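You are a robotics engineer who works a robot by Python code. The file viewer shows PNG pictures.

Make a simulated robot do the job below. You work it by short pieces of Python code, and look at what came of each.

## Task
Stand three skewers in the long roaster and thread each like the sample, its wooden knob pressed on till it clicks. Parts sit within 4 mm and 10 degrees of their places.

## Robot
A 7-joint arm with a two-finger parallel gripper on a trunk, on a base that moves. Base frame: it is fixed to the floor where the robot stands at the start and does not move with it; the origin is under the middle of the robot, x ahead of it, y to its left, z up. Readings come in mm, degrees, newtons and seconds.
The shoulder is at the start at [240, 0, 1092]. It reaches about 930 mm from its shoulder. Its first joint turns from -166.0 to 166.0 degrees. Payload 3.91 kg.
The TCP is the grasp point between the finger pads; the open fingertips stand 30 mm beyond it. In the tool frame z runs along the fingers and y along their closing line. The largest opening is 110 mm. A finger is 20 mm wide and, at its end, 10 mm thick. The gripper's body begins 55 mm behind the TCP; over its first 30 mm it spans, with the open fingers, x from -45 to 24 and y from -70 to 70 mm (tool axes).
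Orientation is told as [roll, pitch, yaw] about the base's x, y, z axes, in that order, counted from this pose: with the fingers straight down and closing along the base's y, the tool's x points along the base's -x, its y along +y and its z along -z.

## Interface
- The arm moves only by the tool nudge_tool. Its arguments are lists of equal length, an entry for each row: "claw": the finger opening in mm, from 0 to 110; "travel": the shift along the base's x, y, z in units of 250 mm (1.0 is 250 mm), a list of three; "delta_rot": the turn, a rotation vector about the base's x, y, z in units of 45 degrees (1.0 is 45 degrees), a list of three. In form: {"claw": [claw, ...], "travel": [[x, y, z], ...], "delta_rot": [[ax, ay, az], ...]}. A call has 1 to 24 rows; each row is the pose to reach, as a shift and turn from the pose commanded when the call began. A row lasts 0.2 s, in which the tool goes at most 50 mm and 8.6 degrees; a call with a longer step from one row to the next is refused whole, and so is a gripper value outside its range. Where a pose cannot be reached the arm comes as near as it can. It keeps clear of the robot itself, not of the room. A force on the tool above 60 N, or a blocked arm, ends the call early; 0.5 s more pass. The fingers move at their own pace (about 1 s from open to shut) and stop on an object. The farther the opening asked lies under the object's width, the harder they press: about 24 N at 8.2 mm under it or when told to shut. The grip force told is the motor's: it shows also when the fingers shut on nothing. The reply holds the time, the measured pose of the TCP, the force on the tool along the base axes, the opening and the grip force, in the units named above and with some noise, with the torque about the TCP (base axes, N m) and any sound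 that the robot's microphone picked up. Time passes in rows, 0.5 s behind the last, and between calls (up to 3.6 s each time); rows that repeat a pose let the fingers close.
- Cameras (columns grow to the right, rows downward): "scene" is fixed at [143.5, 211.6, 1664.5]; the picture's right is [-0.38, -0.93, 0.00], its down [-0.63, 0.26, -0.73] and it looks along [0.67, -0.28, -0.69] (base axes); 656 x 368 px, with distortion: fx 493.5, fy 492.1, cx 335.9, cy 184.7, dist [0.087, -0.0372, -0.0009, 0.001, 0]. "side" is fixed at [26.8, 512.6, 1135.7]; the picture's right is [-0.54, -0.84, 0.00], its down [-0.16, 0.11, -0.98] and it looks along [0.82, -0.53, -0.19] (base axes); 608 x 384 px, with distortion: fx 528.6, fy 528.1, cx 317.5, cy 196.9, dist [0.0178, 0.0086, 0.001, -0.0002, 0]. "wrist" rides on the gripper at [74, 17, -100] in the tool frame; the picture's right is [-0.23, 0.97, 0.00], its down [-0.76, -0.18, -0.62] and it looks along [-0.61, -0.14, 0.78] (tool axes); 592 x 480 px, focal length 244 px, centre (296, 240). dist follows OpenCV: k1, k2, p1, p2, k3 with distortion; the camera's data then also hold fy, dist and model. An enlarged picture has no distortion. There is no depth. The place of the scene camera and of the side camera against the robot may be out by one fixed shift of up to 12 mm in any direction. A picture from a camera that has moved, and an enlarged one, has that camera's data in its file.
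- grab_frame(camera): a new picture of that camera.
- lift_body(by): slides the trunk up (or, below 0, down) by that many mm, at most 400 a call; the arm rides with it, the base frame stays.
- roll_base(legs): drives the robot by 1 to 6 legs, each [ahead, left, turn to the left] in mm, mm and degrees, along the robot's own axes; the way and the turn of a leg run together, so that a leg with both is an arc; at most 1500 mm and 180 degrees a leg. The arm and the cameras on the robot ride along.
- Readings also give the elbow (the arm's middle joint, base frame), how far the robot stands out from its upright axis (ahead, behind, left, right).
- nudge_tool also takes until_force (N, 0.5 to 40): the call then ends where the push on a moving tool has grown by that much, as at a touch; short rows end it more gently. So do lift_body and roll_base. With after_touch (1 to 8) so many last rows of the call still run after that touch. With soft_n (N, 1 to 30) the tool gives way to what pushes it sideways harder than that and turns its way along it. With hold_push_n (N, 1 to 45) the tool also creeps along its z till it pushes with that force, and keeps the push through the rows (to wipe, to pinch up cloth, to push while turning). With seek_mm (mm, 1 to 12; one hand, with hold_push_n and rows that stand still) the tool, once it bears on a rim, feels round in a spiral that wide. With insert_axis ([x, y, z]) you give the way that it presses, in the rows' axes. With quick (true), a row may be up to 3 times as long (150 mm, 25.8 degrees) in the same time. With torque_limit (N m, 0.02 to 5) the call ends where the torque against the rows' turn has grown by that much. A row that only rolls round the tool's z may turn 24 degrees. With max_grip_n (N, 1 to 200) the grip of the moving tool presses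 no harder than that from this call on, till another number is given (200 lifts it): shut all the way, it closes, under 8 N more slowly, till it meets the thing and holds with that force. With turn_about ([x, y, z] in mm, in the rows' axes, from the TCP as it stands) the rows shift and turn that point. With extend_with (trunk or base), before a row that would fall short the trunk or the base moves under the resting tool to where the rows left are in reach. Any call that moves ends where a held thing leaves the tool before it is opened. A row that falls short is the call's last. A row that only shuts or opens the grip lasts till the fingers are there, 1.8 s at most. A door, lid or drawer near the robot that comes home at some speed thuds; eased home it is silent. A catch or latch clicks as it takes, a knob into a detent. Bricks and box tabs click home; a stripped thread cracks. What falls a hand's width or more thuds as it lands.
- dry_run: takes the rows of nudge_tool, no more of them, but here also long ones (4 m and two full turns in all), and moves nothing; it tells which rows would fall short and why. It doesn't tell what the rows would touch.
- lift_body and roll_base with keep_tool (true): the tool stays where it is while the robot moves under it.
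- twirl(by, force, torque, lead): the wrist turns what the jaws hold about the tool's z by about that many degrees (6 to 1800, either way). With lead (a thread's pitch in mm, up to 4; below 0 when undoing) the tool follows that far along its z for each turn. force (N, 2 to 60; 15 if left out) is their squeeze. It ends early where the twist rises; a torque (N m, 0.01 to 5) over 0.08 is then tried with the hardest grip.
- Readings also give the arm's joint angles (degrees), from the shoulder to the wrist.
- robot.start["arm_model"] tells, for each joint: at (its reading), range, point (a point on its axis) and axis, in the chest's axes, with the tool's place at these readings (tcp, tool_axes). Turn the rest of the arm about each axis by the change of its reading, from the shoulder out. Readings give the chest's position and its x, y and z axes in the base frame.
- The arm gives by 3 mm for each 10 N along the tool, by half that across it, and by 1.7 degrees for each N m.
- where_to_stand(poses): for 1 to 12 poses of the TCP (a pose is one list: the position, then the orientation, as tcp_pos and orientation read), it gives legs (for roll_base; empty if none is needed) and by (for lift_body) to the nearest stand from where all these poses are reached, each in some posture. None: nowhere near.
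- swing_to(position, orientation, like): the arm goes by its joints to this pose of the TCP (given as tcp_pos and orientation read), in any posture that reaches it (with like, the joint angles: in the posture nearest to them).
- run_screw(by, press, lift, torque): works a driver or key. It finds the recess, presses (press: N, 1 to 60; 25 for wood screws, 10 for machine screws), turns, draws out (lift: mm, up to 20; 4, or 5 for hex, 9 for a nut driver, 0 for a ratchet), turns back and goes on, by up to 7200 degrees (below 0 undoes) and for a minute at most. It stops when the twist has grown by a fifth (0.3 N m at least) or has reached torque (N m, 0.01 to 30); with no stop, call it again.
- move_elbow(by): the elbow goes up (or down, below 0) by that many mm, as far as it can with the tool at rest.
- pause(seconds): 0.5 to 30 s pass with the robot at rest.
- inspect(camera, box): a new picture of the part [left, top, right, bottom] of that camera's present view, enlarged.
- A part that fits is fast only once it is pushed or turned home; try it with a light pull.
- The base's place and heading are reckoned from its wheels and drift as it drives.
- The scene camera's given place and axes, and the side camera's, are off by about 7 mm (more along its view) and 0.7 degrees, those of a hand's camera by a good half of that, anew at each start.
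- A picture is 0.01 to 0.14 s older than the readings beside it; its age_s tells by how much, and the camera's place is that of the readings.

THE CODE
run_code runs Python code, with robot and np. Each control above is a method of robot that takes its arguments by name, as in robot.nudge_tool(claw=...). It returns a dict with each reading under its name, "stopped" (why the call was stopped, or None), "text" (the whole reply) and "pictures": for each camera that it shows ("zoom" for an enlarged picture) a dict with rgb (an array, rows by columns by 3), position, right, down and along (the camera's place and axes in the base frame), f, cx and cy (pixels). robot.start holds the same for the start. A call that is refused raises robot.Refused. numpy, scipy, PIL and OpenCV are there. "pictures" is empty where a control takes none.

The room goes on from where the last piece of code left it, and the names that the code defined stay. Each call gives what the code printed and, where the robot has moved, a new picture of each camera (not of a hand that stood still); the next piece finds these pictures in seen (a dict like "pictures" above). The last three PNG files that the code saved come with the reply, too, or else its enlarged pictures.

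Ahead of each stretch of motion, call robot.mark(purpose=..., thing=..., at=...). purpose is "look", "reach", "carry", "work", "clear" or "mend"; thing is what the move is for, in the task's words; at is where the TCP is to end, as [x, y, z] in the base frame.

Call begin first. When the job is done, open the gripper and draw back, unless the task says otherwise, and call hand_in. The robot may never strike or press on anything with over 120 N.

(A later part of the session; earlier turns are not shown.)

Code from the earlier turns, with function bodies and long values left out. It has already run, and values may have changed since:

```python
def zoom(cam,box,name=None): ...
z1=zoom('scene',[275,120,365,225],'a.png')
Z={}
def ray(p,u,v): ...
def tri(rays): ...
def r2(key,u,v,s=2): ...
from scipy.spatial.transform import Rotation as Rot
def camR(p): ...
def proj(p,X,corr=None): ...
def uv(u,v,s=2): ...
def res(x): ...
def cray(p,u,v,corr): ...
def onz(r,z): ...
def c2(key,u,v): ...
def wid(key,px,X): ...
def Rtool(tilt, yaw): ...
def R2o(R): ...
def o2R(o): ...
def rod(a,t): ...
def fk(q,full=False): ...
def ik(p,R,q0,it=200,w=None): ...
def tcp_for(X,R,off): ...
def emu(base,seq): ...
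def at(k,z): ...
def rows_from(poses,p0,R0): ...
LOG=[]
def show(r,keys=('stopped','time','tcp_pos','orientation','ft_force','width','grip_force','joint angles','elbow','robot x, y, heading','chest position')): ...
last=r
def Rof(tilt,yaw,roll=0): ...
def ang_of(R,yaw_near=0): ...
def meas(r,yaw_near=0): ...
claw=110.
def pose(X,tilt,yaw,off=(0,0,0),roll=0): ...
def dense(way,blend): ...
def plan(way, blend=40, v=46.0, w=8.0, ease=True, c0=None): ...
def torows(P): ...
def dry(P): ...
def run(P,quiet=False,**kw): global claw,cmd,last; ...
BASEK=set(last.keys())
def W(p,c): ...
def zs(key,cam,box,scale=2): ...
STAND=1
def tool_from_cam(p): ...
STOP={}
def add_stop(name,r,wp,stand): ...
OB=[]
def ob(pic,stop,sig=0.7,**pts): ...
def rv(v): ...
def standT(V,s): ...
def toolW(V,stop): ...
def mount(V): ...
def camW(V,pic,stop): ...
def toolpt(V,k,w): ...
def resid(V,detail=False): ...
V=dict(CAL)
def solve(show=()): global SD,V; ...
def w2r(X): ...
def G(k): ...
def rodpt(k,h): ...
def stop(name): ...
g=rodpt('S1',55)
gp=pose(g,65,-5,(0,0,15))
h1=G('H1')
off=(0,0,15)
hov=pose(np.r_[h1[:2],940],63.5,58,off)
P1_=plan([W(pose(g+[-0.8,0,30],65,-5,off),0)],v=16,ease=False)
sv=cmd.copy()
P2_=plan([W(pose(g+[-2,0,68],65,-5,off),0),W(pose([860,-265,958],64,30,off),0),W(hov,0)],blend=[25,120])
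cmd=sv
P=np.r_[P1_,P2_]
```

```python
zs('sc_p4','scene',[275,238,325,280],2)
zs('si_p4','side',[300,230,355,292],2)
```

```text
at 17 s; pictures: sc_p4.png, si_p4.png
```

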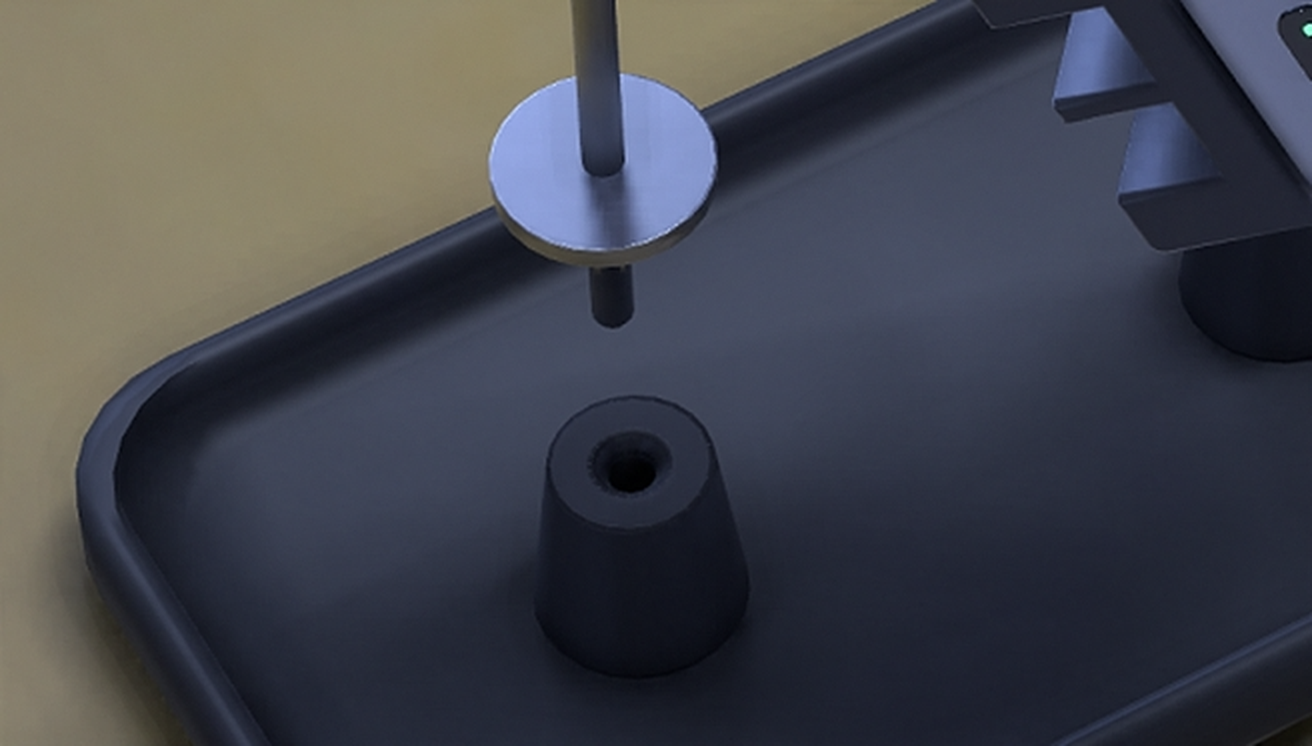

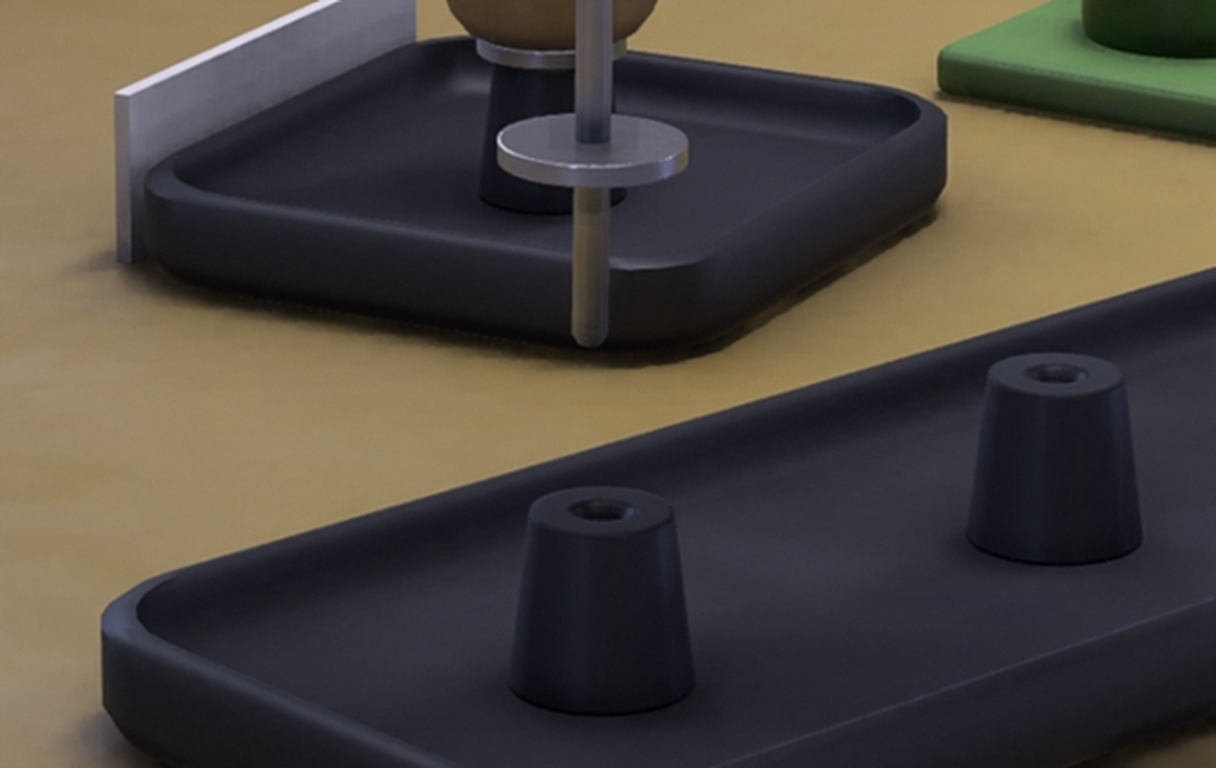

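```python
def wray(pic,u,v,stp=None):
    o,R=camW(V,pic,stp);p=Z[pic];u,v=uv(u,v,p.get('scale',2))
    d=R.T@np.array([(u-p['cx'])/p['f'],(v-p['cy'])/p['f'],1]);return o,d/np.linalg.norm(d)
def T2(*obs):
    x,e=tri([wray(*o) for o in obs]);return w2r(x),np.round(e,2)
print(robot.grab_frame(camera='wrist')['pictures']['wrist']['position'],Z['w4_grey']['position'],Z['w4_grey']['age_s'],Z['sc_p4']['age_s'],Z['si_p4']['age_s'])
hole=T2(('sc_p4',630,461),('si_p4',601,510))
col=T2(('sc_p4',603,161),('si_p4',593,140))
peg=T2(('sc_p4',612,316),('si_p4',589,344))
tip=T2(('sc_h4',561,52),('si_h4',479,47))
led=T2(('sc_h4',927,404),('si_h4',813,193))
for n,x in zip('hole col peg tip led'.split(),(hole,col,peg,tip,led)): print(n,x[0].round(1),x[1])
print('led pred meas',(STOP['s4']['t']+STOP['s4']['R']@V['led']).round(1),'cmd',(cmd[:3]+Rof(*cmd[3:])@V['led']).round(1))
d=tip[0]-peg[0];print(np.linalg.norm(d),np.degrees(d[:2]/d[2]))
```

```text
[ 729.8  -43.6 1058.3] [ 729.8  -43.6 1058.3] 0.086 0.087 0.089
hole [749.3  26.2 832.9] [0.02 0.02]
col [752.3  25.5 884.7] [0.04 0.04]
peg [753.   25.8 855.6] [0.04 0.04]
tip [ 751.7   23.9 1025.6] [0.15 0.15]
led [656.1 -21.1 992.4] [0.08 0.08]
led pred meas [656.2 -20.2 992.1] cmd [653.5 -19.1 992. ]
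170.01328781142655 [-0.44435041 -0.62490168]
at 17 s; pictures: none, as the robot has not moved
```

```python
ob('w4_grey','s4',W1=(159,462),W2=(401,280),W3=(511,500),T1=(281,602),T2=(742,191),T3=(830,416),K1=(519,111),K2=(935,269),K3=(738,578))
ob('sc_h4','s4',0.8,led=(927,404));ob('si_h4','s4',0.8,led=(813,193))
ob('sc_p4',None,H1=(630,461));ob('si_p4',None,H1=(601,510),H2=(1057,374))
t=cmd.copy();t[:3]+=[-2.6,0.3,-17.5]
r=run(plan([W(t,0)],v=10))
stop('s5')
zs('sc_p5','scene',[275,238,325,280],1)
zs('si_p5','side',[300,230,355,292],1)
```

```text
t 18.1 stop None meas [739.6  14.  929.8  63.8  57.8  -0. ] d [ 0.4 -1.4  0.6  0.3 -0.2 -0. ] F [-0.5, 0.6, 0.6] w 3.6 g 24.5 elb [655.2, -503.3, 1034.5] q [47.7, 82.3, -100.2, 136.9, -156.0, 45.8, 63.3] chest z 1090.4 {"joints allow a turn about the tool's z of": [180.0, -250.0]}
s5 cam-read [ 1.  -0.5  0.4] [-0.09  0.09  0.07]
at 18 s; pictures: scene, wrist, side, sc_p5.png, si_p5.png
```

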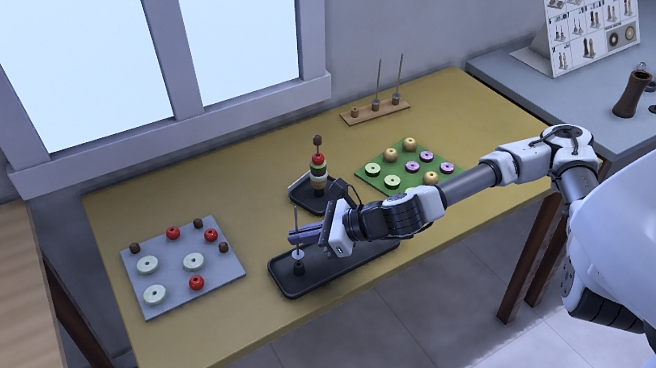

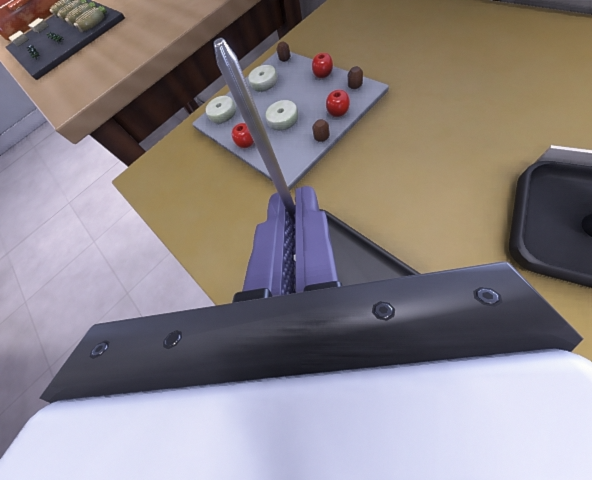

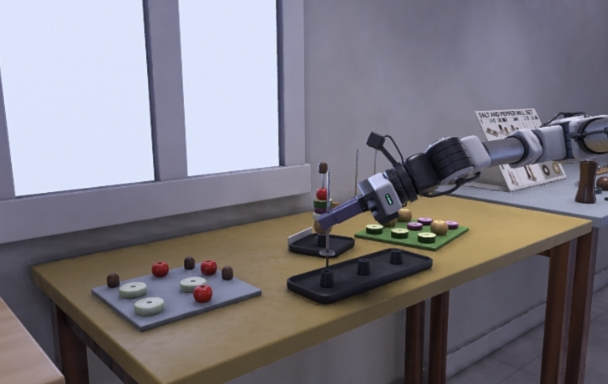

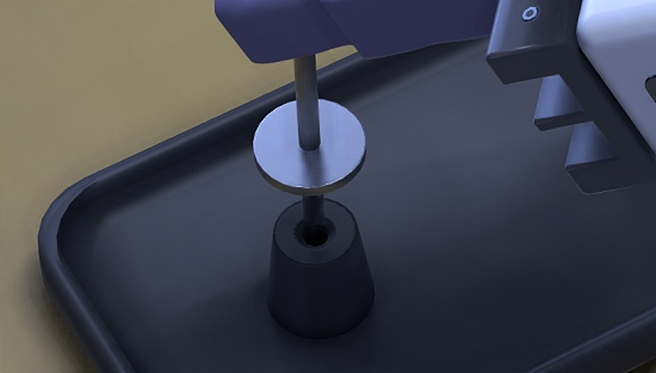

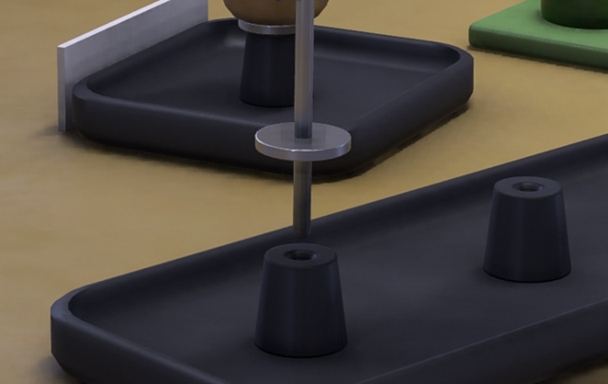

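```python
c5=T2(('sc_p5',309.5,143),('si_p5',303,136));print(c5)
pg=c5[0]+(peg[0]-col[0]);err=hole[0]-pg;print(err)
if np.abs(err[:2]).max()<1.6:
    t=cmd.copy();t[:2]+=err[:2]*0.8
    dz=(hole[0][2]+3)-c5[0][2];print(dz)
    a=t.copy();a[2]-=4;b=t.copy();b[2]+=dz-1.5
    r=run(plan([W(a,0),W(b,0)],v=5,blend=1,ease=False),until_force=4)
    print(r['text'])
    zs('si_p6','side',[300,230,355,292],1)
```

```text
(array([748.07912905,  26.11090552, 867.11691535]), array([0.07, 0.07]))
[ 0.46861641 -0.10491121 -5.09662749]
-31.21355754071044
t 20.3 stop stopped in row 7: the force on the tool changed by as much as was asked; the commanded pose now lies on the row's line, as far along as the tool got meas [741.2  15.8 898.2  63.8  57.9  -0. ] d [ 1.7  0.5  1.7  0.3 -0.1 -0. ] F [-0.2, 0.1, 1.4] w 3.7 g 24.2 elb [643.5, -502.3, 993.8] q [49.0, 75.2, -103.2, 135.3, -159.6, 45.7, 58.4] chest z 1091.7 {"joints allow a turn about the tool's z of": [180.0, -240.0], 'stopped in row 7': "the force on the tool changed by as much as was asked; the commanded pose now lies on the row's line, as far along as the tool got"}
time: 20.3
tcp_pos: [741.2, 15.8, 898.2]
orientation: [0.1, 63.8, -122.0]
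ft_force: [-0.2, 0.1, 1.4]
wrist_torque: [-0.01, -0.01, 0.0]
width: 3.7
grip_force: 24.2
joint angles: [49.0, 75.2, -103.2, 135.3, -159.6, 45.7, 58.4]
elbow: [643.5, -502.3, 993.8]
joints allow a turn about the tool's z of: [180.0, -240.0]
trunk travel left (down, up): [-607.0, 75.0]
robot x, y, heading: [118.9, -331.2, 7.4]
stands out: [687.0, 340.0, 340.0, 340.0]
chest position: [261.8, -312.7, 1091.7]
chest axes: [[0.9912, 0.1322, 0.0001], [-0.1322, 0.9912, 0.0], [0.0, 0.0, 1.0]]
stopped in row 7: the force on the tool changed by as much as was asked; the commanded pose now lies on the row's line, as far along as the tool got
at 20 s; pictures: scene, wrist, side, si_p6.png
```

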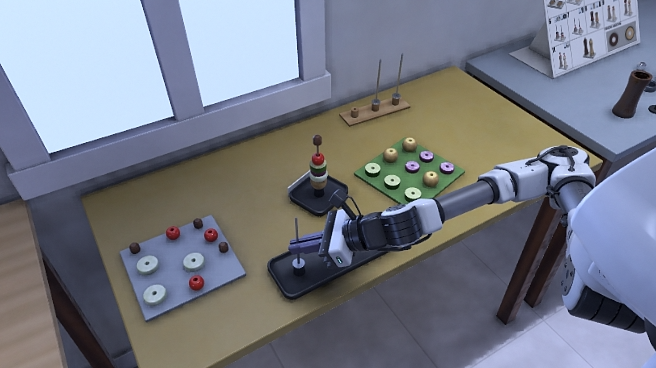

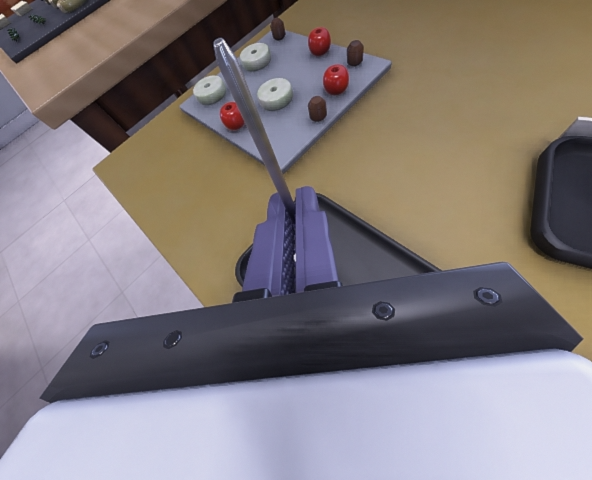

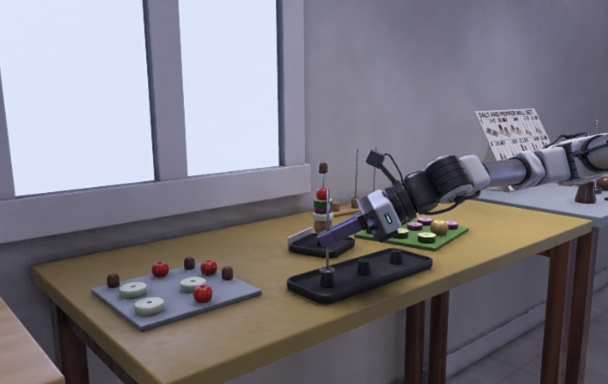

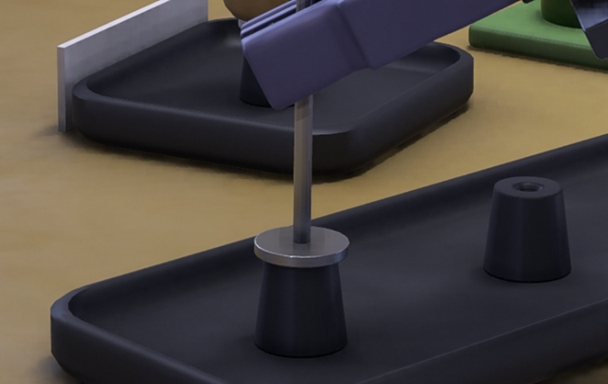

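```python
cmd=np.r_[b[:2],cmd[2],b[3:6]]
def W(p,c,v=47.): return np.r_[p,c,v]
def plan(way,blend=40,v0=22.,w=8.2):
    D=dense([np.r_[cmd,claw,v0]]+list(way),blend)
    Rs=Rot.from_euler('ZXY',np.c_[D[:,4],D[:,5],-D[:,3]],degrees=True)
    da=np.degrees((Rs[1:]*Rs[:-1].inv()).magnitude());dp=np.linalg.norm(np.diff(D[:,:3],axis=0),axis=1)
    vv=(D[1:,7]+D[:-1,7])/2
    S=np.r_[0,np.cumsum(np.maximum(np.maximum(dp/vv,da/(w*np.minimum(1,vv/35))),1e-9))];T=S[-1]
    n=max(1,int(np.ceil(T-0.02)));s=np.arange(1,n+1)/n*T
    return np.array([[np.interp(x,S,D[:,j]) for j in range(7)] for x in s])
def run(P,**kw):
    global cmd,claw,last
    P=np.array([p[:7] for p in P]);c0=cmd.copy()
    r=robot.nudge_tool(**torows(P),**kw);last=r
    LOG.append({k:v for k,v in r.items() if k!='pictures'})
    m=meas(r,P[-1][4]);claw=float(P[-1][6])
    extra={k:r[k] for k in r if k not in BASEK and not k.startswith('joints allow') and not k.startswith('stopped in')}
    if r['stopped'] and 'row' in r['stopped'] and "row's line" in r['stopped'] and not kw.get('after_touch'):
        import re;i=int(re.search(r'row (\d+)',r['stopped']).group(1))-1
        a=c0 if i==0 else P[i-1][:6];b=P[i][:6];d=(b-a)[:3];f=(m[:3]-a[:3])@d/max(d@d,1e-9)
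        cmd=np.r_[a[:3]+f*d,(a+np.clip(f,0,1)*(b-a))[3:]];claw=float(P[i][6])
    elif r['stopped'] or kw.get('hold_push_n') or kw.get('soft_n'): cmd=m.copy()
    else: cmd=np.array(P[-1][:6],float)
    np.set_printoptions(suppress=True,linewidth=200)
    print(len(P),'rows t',r['time'],'stop',r['stopped'] and r['stopped'][:70],'| meas',m.round(1),'d',(m-P[-1][:6]).round(1)[:3],'F',r['ft_force'],'w',r['width'],'g',r['grip_force'],'elb',r['elbow'],'q',np.round(r['joint angles']),extra or '')
    return r
def back(d,p=None):
    p=cmd if p is None else p
    return np.r_[p[:3]-d*Rof(*p[3:6])[:,2],p[3:6]]
def fl(p): return [float(round(a,1)) for a in p[:3]]
solve(['H2','H3','S2c','S2t'])
def release_and_get(S):
    global g,gp
    g=rodpt(S,55);gp=pose(g,65,-5,(0,0,15))
    robot.mark(purpose='clear',thing='skewer in the roaster',at=fl(back(45)))
    run([W(cmd,32)])
    robot.mark(purpose='reach',thing='next skewer',at=fl(gp))
    P=plan([W(back(60),32,45),W(pose([880,-330,950],65,20,(0,0,15)),32),W(back(70,gp),30,47),W(gp,22,12)],blend=[30,120,40])
    if dry(P):
        run(P)
        run([W(gp,0)])
release_and_get('S2')
```

```text
cost 18.1 n 320 162
sc [-9.5  -3.18  2.44  0.21  0.48 -0.53] [1.82 1.77 1.46 0.07 0.06 0.22]
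si [ 5.21 -0.44 -3.86  0.16 -0.1   0.16] [2.9  2.15 1.12 0.05 0.06 0.22]
w [-2.81 -0.2   4.04 -0.22  0.02  0.11] [0.41 0.27 0.67 0.09 0.08 0.07]
led [  6.88 -56.65 -88.03] [0.4  0.52 0.69]
fing [ 9.43  0.88 29.84] [0.15 0.22 0.45]
st1 [-2.01  6.23  0.22] [1.12 1.91 0.22]
bad []
H2 [762.4 -61.9 833.1] [1.1 1.6 0.7]
H3 [ 775.6 -150.9  833.1] [1.  1.7 0.7]
S2c [1217.4 -383.7  836.8] [1.6 3.2 0.9]
S2t [1213.1 -386.6  977.5] [1.7 3.2 0.8]
1 rows t 21.2 stop None | meas [739.8  14.9 900.   63.8  57.8  -0. ] d [ 0.3 -0.4  1.8] F [0.4, -0.3, 0.7] w 31.9 g 0.1 elb [641.7, -498.2, 988.6] q [  49.   75. -103.  135. -160.   46.   58.] {'mean force': [0.26, 0.1, 0.07]}
18 rows: every row is in reach
18 rows t 25.9 stop None | meas [1202.8 -383.5  901.2   64.9   -5.     0.3] d [0.6 0.1 3. ] F [0.2, 0.3, 0.1] w 21.9 g 0.0 elb [673.3, -472.0, 1022.1] q [  42.   79.  -88.   56. -150.   33.   57.] 
1 rows t 26.4 stop None | meas [1202.8 -383.6  901.2   64.9   -5.     0.3] d [0.6 0.  3. ] F [0.2, -0.1, -0.4] w 3.8 g 24.2 elb [673.3, -472.0, 1022.1] q [  42.   79.  -88.   56. -150.   33.   57.] {'mean force': [-0.01, -0.15, -0.34]}
at 26 s; pictures: scene, wrist, side
```

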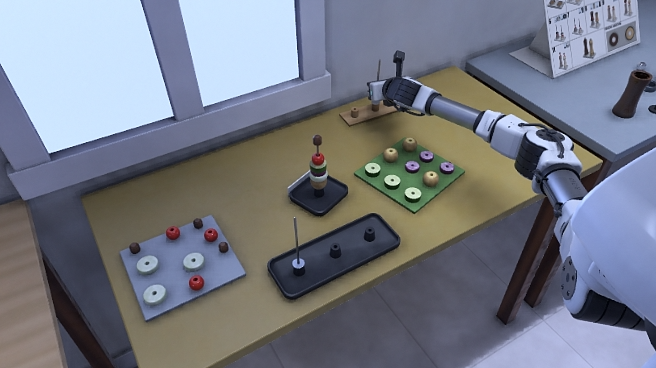

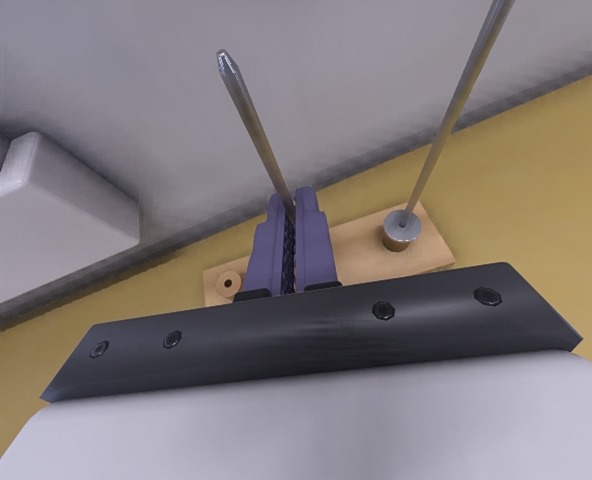

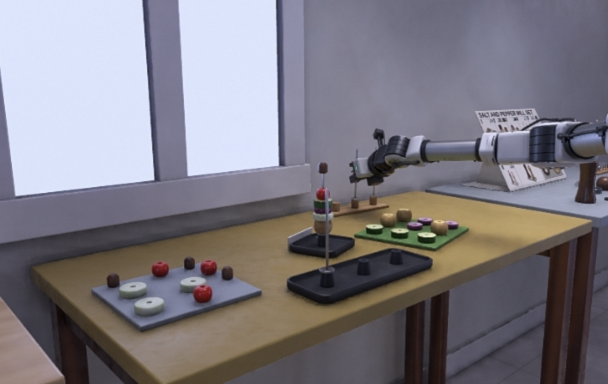

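```python
cmd[2]+=2.6
def carry_skewer(Hk,gh,yaw):
    global hov
    h=G(Hk);g0=cmd[:3]+Rof(*cmd[3:])@np.array(off)
    hov=pose(np.r_[h[:2]+[-0.8,0],h[2]+8+29+gh],63.7,yaw,off)
    robot.mark(purpose='carry',thing='skewer',at=fl(hov-[0,0,34,0,0,0]))
    up=hov.copy();up[2]+=25
    P=plan([W(pose(g0+[-0.8,0,30],65,-5,off),0,22),W(pose(g0+[-2,0,66],65,-5,off),0,35),W(pose([870,-290,962],64,28,off),0),W(up,0,40),W(hov,0,7)],blend=[1,25,120,20],v0=12)
    if dry(P): run(P)
def box(cam,X,w=50,h=None):
    p=robot.start['pictures'][cam];c=CAMK[cam]
    Rs,ts=standT(V,STAND);Xw=Rs@np.array(X)+ts
    R=camR(p)@rv(V[c][3:]).T;q=R@(Xw-p['position']-V[c][:3]);x,y=q[:2]/q[2];r2=x*x+y*y
    k=p['dist'];f=1+k[0]*r2+k[1]*r2*r2
    u=p['cx']+p['f']*x*f;v=p['cy']+p['fy']*y*f;h=h or w*0.55
    return [int(u-w/2),int(v-h/2),int(u+w/2),int(v+h/2)]
CAMK={'scene':'sc','side':'si'}
carry_skewer('H2',58,58)
zs('sc_p7','scene',box('scene',G('H2')+[0,0,30]),2)
zs('si_p7','side',box('side',G('H2')+[0,0,20]),2)
```

```text
19 rows: every row is in reach
19 rows t 30.7 stop None | meas [753.2 -72.5 932.9  63.8  58.1   0.1] d [-1.3  0.8 -1.8] F [-0.2, -0.5, -0.6] w 3.8 g 23.5 elb [578.5, -585.1, 1028.5] q [  66.   81. -100.  140. -144.   36.   46.]
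at 31 s; pictures: scene, wrist, side, sc_p7.png, si_p7.png
```

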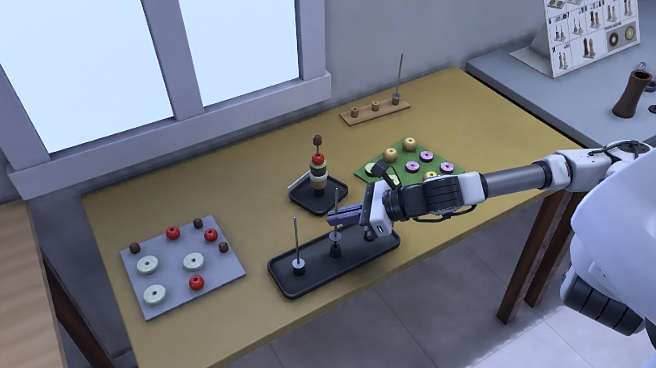

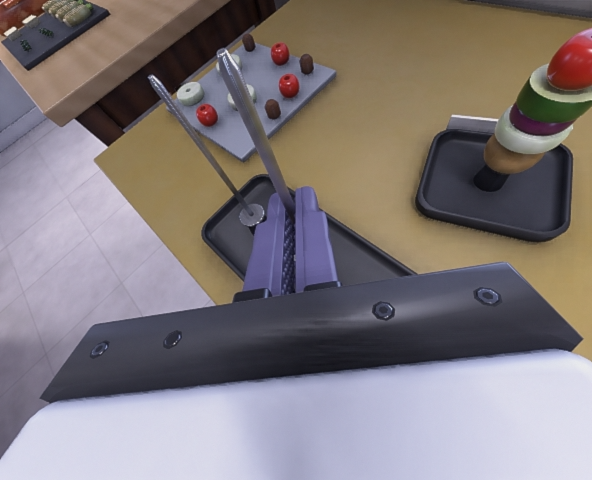

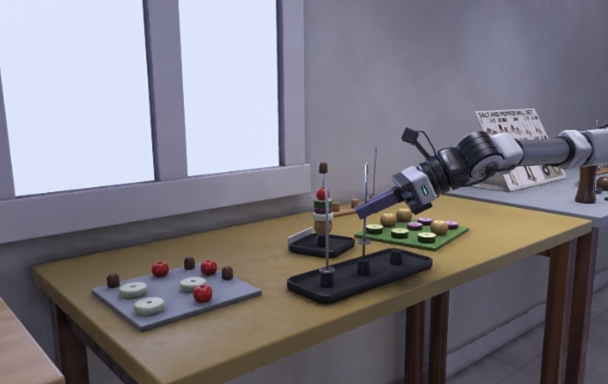

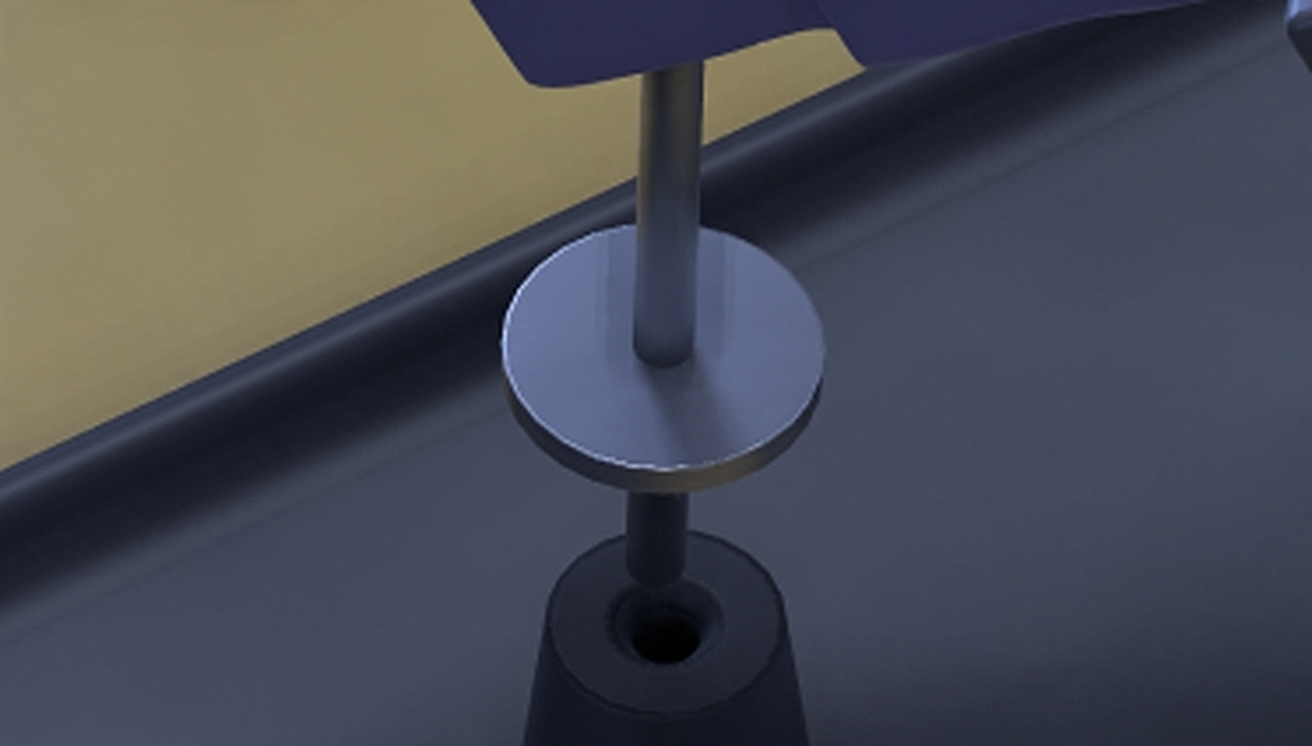

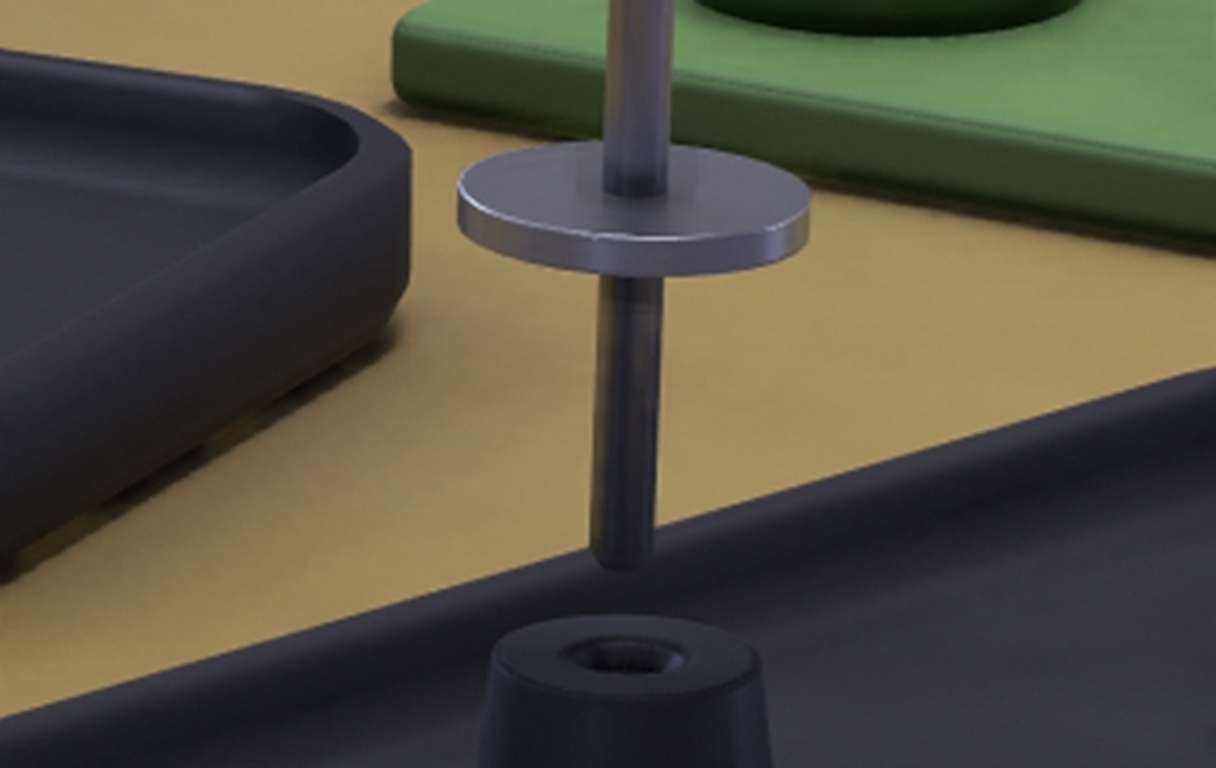

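```python
def seat(sc,si,hs,hi,cs,ci,ps,pi):
    hole=T2((sc,*hs),(si,*hi));col=T2((sc,*cs),(si,*ci));peg=T2((sc,*ps),(si,*pi))
    print(hole,col,peg);err=hole[0]-peg[0];print('err',err.round(2))
    if np.abs(err[:2]).max()<2.5:
        t=cmd.copy();t[:2]+=err[:2]*0.9;dz=(hole[0][2]+3)-col[0][2]
        a=t.copy();a[2]+=err[2]+1.5;b=t.copy();b[2]+=dz-1.8
        return run(plan([W(a,0,5),W(b,0,5)],v0=5,blend=1),until_force=4)
r=seat('sc_p7','si_p7',(665,620),(625,655),(663,345),(635,188),(656,570),(621,567))
zs('si_p8','side',box('side',G('H2')+[0,0,10],110),1)
```

```text
(array([762.42744617, -62.0120779 , 833.00772493]), array([0.02, 0.02])) (array([761.21627037, -61.36711856, 869.43354346]), array([0.01, 0.01])) (array([762.16210415, -61.19687604, 840.08198555]), array([0.07, 0.07]))
err [ 0.27 -0.82 -7.07]
8 rows t 33.0 stop stopped in row 8: the force on the tool changed by as much as was aske | meas [753.4 -74.9 901.1  63.8  57.8   0.1] d [-1.3 -0.8  1.6] F [-0.1, -0.6, 1.6] w 3.8 g 23.7 elb [570.9, -583.3, 1003.9] q [  66.   77. -105.  139. -149.   34.   45.]
at 33 s; pictures: scene, wrist, side, si_p8.png
```

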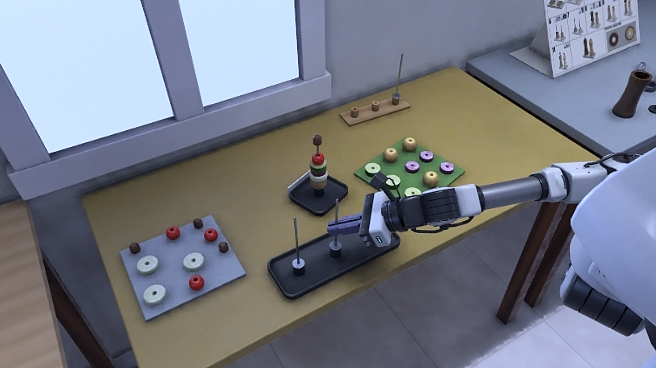

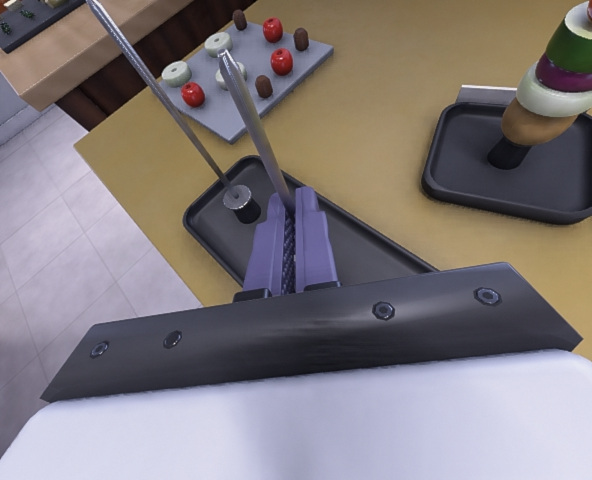

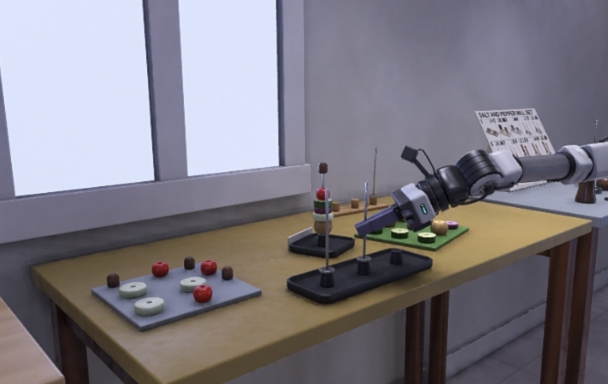

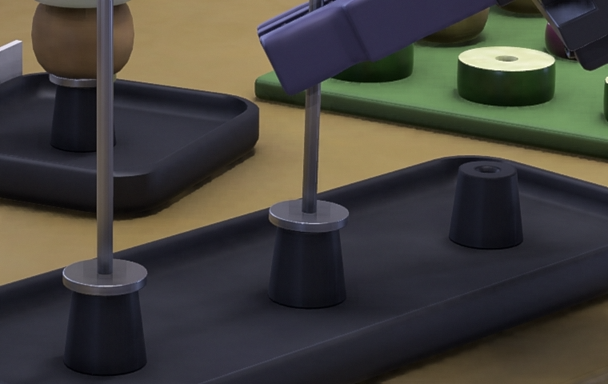

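```python
release_and_get('S3')
```

```text
1 rows t 33.7 stop None | meas [753.4 -75.  901.   63.8  57.7   0.1] d [-1.3 -0.9 -0.1] F [-1.0, 1.1, 0.2] w 31.4 g 0.0 elb [571.7, -583.5, 1004.9] q [  66.   77. -105.  139. -149.   34.   45.] {'mean force': [-0.16, 0.07, 0.25]}
17 rows: every row is in reach
17 rows t 38.2 stop None | meas [1207.2 -452.4  899.2   65.    -5.1    0.3] d [0.7 1.1 1. ] F [0.9, 0.3, -0.7] w 21.7 g 0.0 elb [665.5, -484.0, 1030.1] q [  44.   80.  -90.   50. -139.   26.   47.] 
1 rows t 38.8 stop None | meas [1207.3 -452.3  899.3   65.    -5.1    0.3] d [0.8 1.2 1.1] F [0.3, -0.2, 0.2] w 3.8 g 23.5 elb [665.5, -484.0, 1030.1] q [  44.   80.  -90.   50. -139.   26.   47.] {'mean force': [0.14, -0.23, -0.06]}
at 39 s; pictures: scene, wrist, side
```

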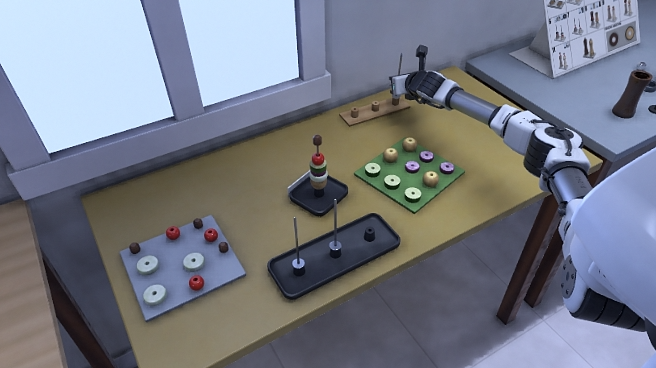

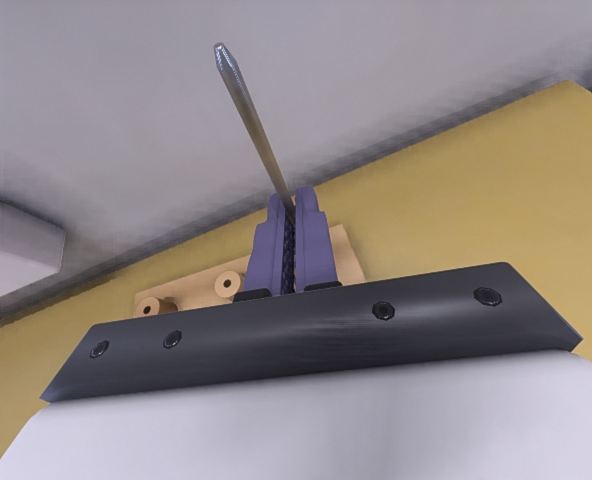

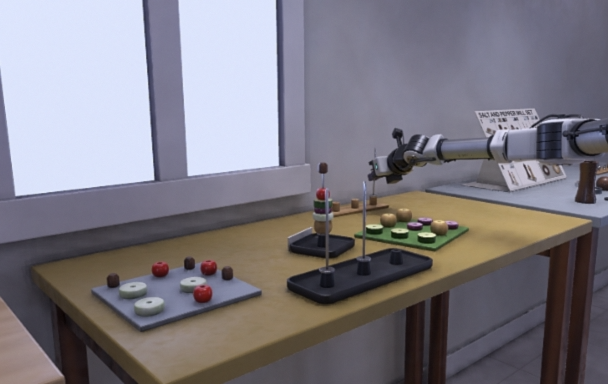

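```python
carry_skewer('H3',56,56)
zs('sc_p9','scene',box('scene',G('H3')+[0,0,22],70),1.5)
zs('si_p9','side',box('side',G('H3')+[0,0,20],70),1.5)
```

```text
18 rows: every row is in reach
18 rows t 43.0 stop None | meas [ 766.3 -162.2  932.7   63.7   56.1    0.4] d [-0.9 -0.1 -0.1] F [0.4, 0.1, -0.3] w 4.0 g 23.9 elb [502.6, -634.2, 1081.7] q [  80.   91. -102.  141. -131.   22.   36.]
at 43 s; pictures: scene, wrist, side, sc_p9.png, si_p9.png
```

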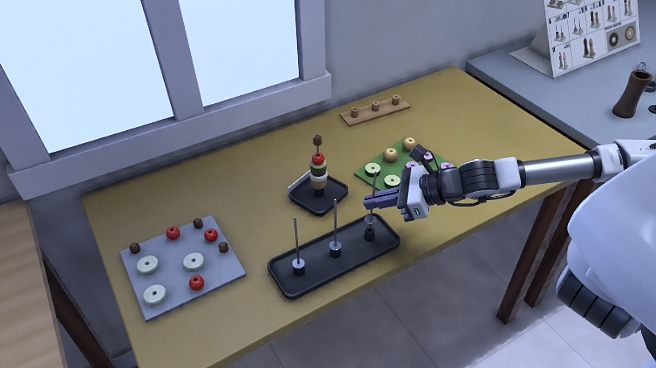

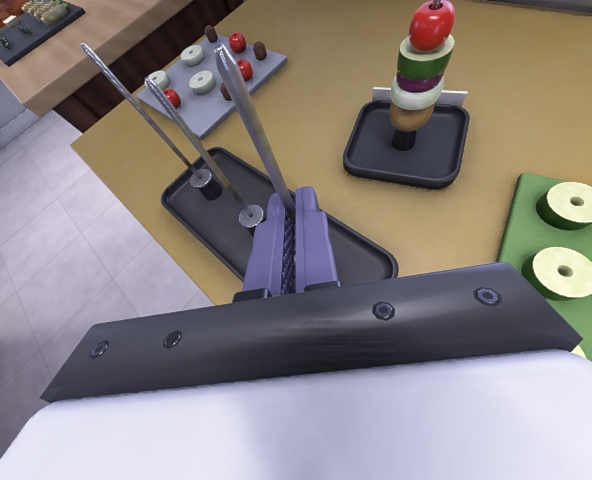

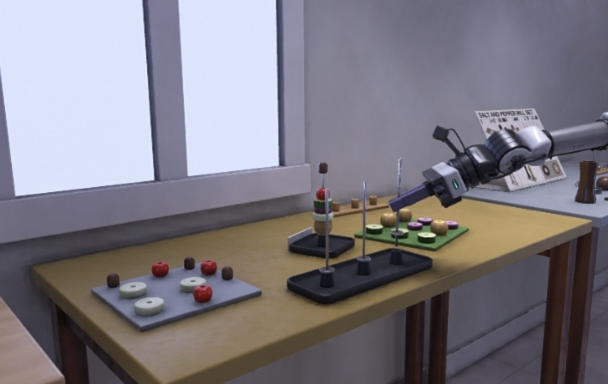

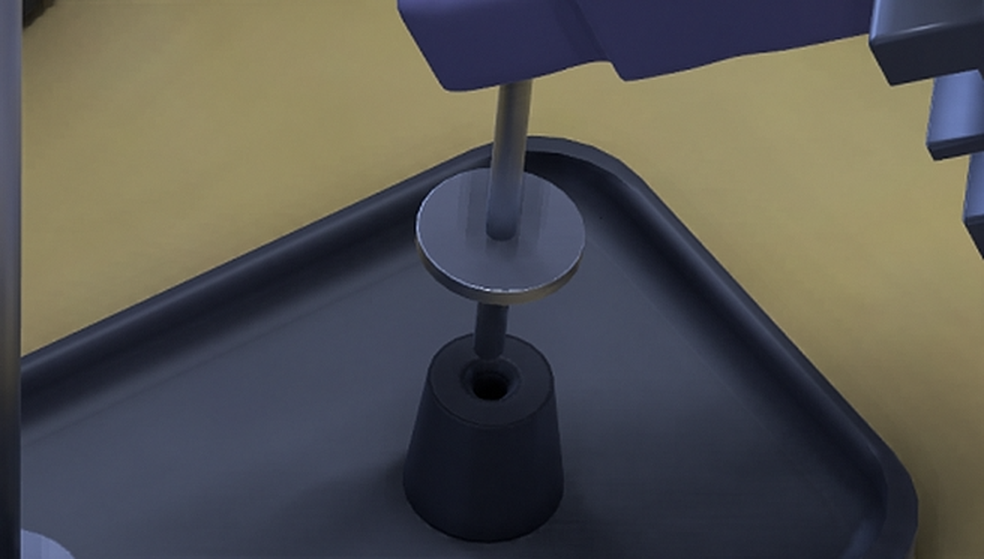

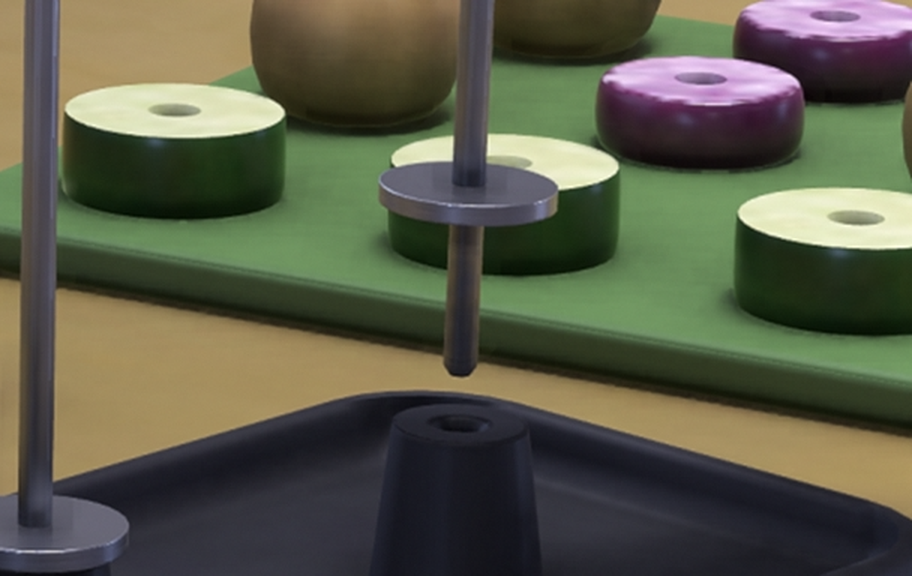

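```python
r=seat('sc_p9','si_p9',(490,378),(459,424),(501,229),(468,183),(489,349),(460,374))
zs('si_p8','side',box('side',G('H2')+[0,0,10],120),1)
```

```text
(array([ 775.7358501 , -151.11469809,  832.87812049]), array([0.03, 0.03])) (array([ 773.97770295, -150.12820544,  870.11878949]), array([0.09, 0.09])) (array([ 775.00075534, -150.26398586,  840.89340007]), array([0.07, 0.07]))
err [ 0.74 -0.85 -8.02]
8 rows t 45.5 stop stopped in row 8: the force on the tool changed by as much as was aske | meas [ 767.9 -163.1  899.4   63.5   56.1    0.3] d [ 0.  -0.2  2.7] F [0.0, -0.5, 0.9] w 4.0 g 23.7 elb [500.8, -629.9, 1049.6] q [  80.   86. -107.  139. -135.   22.   33.]
at 45 s; pictures: scene, wrist, side, si_p8.png
```

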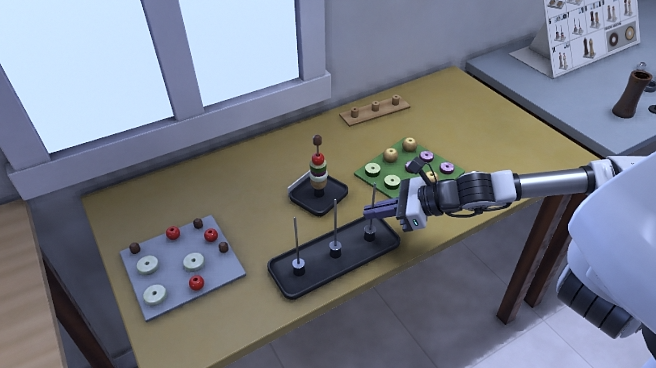

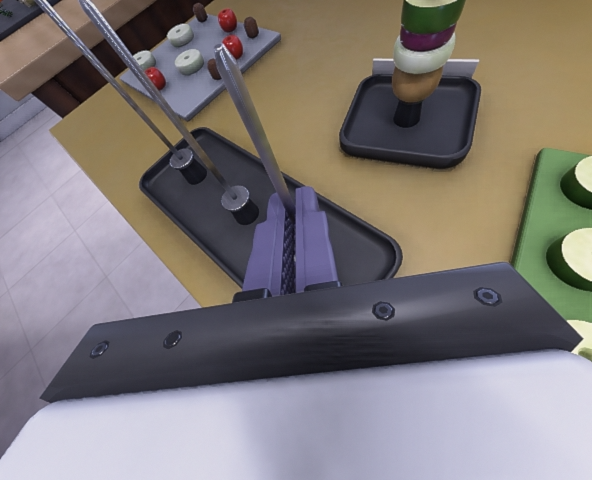

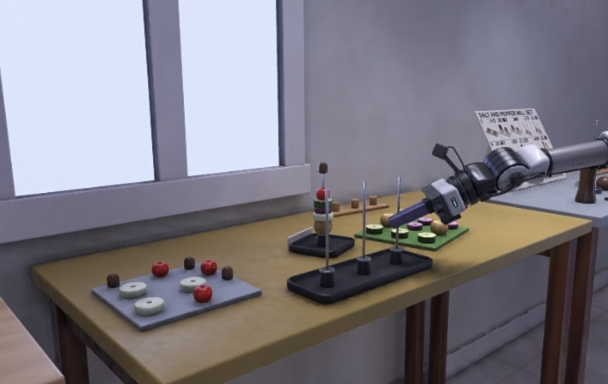

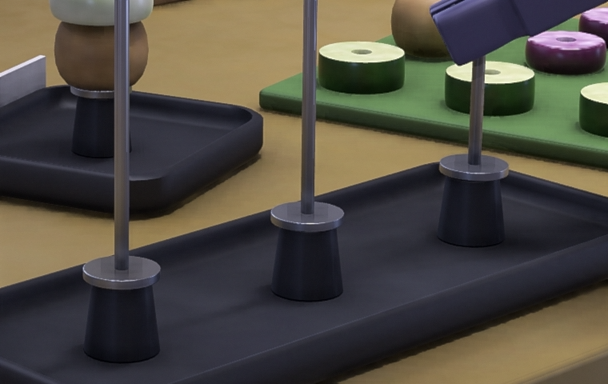

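```python
def boxpts(x,y,z,s=5):
    g=np.stack(np.meshgrid(*[np.linspace(a,b,max(2,int((b-a)/s)+1)) for a,b in(x,y,z)],indexing='ij'),-1).reshape(-1,3)
    m=np.zeros(len(g),bool)
    for i,(a,b) in enumerate((x,y,z)): m|=np.isclose(g[:,i],a)|np.isclose(g[:,i],b)
    return g[m]
BODY=np.r_[boxpts((-24,24),(-70,70),(-112,-55)),boxpts((-46,-24),(-35,35),(-105,-55)),boxpts((-42,42),(-42,42),(-170,-112),8),boxpts((-65,65),(-65,65),(-260,-170),12),boxpts((68,100),(0,38),(-130,-95)),boxpts((30,80),(5,25),(-135,-112))]
def handpts(w):
    F=[]
    for s in(1,-1):
        for yy,zz,xx in(((0,10),(5,30),10),((0,16),(-42,5),12),((0,19),(-55,-42),14)):
            b=boxpts((-xx,xx),(w/2+yy[0],w/2+yy[1]),zz,4);b[:,1]*=s;F.append(b)
    return np.concatenate(F+[BODY])
DIM=dict(P=(39.7,31),W=(43.3,15),O=(37.3,14),C=(39.5,16),T=(29.4,25),K=(20.2,23))
ONBOARD=[a+b for a in 'PWOCTK' for b in '123']
STACK={'H1':[],'H2':[],'H3':[]};TIP={}
V['p_samp']=None;del V['p_samp']
SAMP=tri([wray('si_samp',610,36),(lambda o,d:(o+V['sc'][:3],rv(V['sc'][3:])@d))(*ray(z1,318,56))])[0];print('sample',w2r(SAMP))
def obstacles(skip=()):
    L=[('sample',w2r(SAMP)[:2],23,800,940),('sampleK',w2r(SAMP)[:2],12,940,989),('sampleTray',w2r(SAMP)[:2],80,800,830)]
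    for k in ONBOARD:
        if k not in skip: X=G(k);L.append((k,X[:2],DIM[k[0]][0]/2,800,X[2]))
    for h,st in STACK.items():
        if h in skip: continue
        X=G(h);z=X[2]+3;L.append((h,X[:2],6,800,978));L.append((h+'sock',X[:2],14,800,z))
        for k in st:
            if k[0]=='K': L.append((h+k,X[:2],14,963,989))
            else: L.append((h+k,X[:2],DIM[k[0]][0]/2+2,z,z+DIM[k[0]][1]));z+=DIM[k[0]][1]
    return L
def cyl_d(X,o):
    dr=np.linalg.norm(X[:,:2]-o[1],axis=1)-o[2];dz=X[:,2]-o[4]
    return np.where((dr>0)&(dz>0),np.hypot(dr,dz),np.maximum(dr,dz)).min()
def clear(P,skip=(),held=None,wid=None,show=3):
    Q=np.r_[[np.r_[cmd,claw]],np.array([p[:7] for p in P])];Q=np.concatenate([np.linspace(a,b,4)[1:] for a,b in zip(Q[:-1],Q[1:])])
    L=obstacles(skip);best={};zmin=1e9
    for i,q in enumerate(Q):
        R=Rof(*q[3:6]);X=handpts(wid if wid is not None else q[6])@R.T+q[:3]
        if held is not None:
            k,o=held;c=q[:3]+R@np.array(o);a=np.linspace(0,6.28,24);rr,hh=DIM[k[0]]
            X=np.r_[X,c+np.c_[rr/2*np.cos(a),rr/2*np.sin(a),-hh/2+0*a],[c-[0,0,hh/2]]]
        zmin=min(zmin,X[:,2].min())
        for o in L:
            if np.linalg.norm(o[1]-q[:2])<330:
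                d=cyl_d(X,o)
                if d<best.get(o[0],(1e9,))[0]: best[o[0]]=(round(float(d),1),i//3+1)
    s=sorted(best.items(),key=lambda t:t[1][0]);print('clearance',s[:show],'zmin',round(zmin,1));return s[0][1][0]
def armclear(r=None):
    r=r or last;p,R,pts,axs=fk(r['joint angles'],True);C=np.array(r['chest axes']).T;pts=pts@C.T+r['chest position']
    X=np.linspace(pts[3],pts[5],30);return sorted([(round(cyl_d(X,o)-60),o[0]) for o in obstacles() if o[4]>900])[:2]
PSI=8.6
def centre(k): X=G(k);return np.r_[X[:2],X[2]-DIM[k[0]][1]/2]
OFF=dict(P=(0,0,23))
c=centre('P3');print(c);gp=pose(c,30,PSI,OFF['P'])
def up(p,dz,dx=0): q=np.array(p[:6],float);q[2]+=dz;q[:2]+=dx*np.array([np.cos(np.radians(q[4])),np.sin(np.radians(q[4]))]);return q
claw_sv=claw;claw=52
P=plan([W(back(60),52,45),W(up(gp,95),52,45),W(up(gp,45),52,10)],blend=[30,40]);clear(P);dry(P);claw=claw_sv
```

```text
sample [952.28807319 -98.98812867 987.30007433]
[ 874.55491815 -366.99783303  824.51034833]
clearance [('P3', (19.6, 11)), ('H3', (19.7, 1)), ('C3', (36.2, 11))] zmin 858.4
11 rows: every row is in reach
at 45 s; pictures: scene, wrist, side
```

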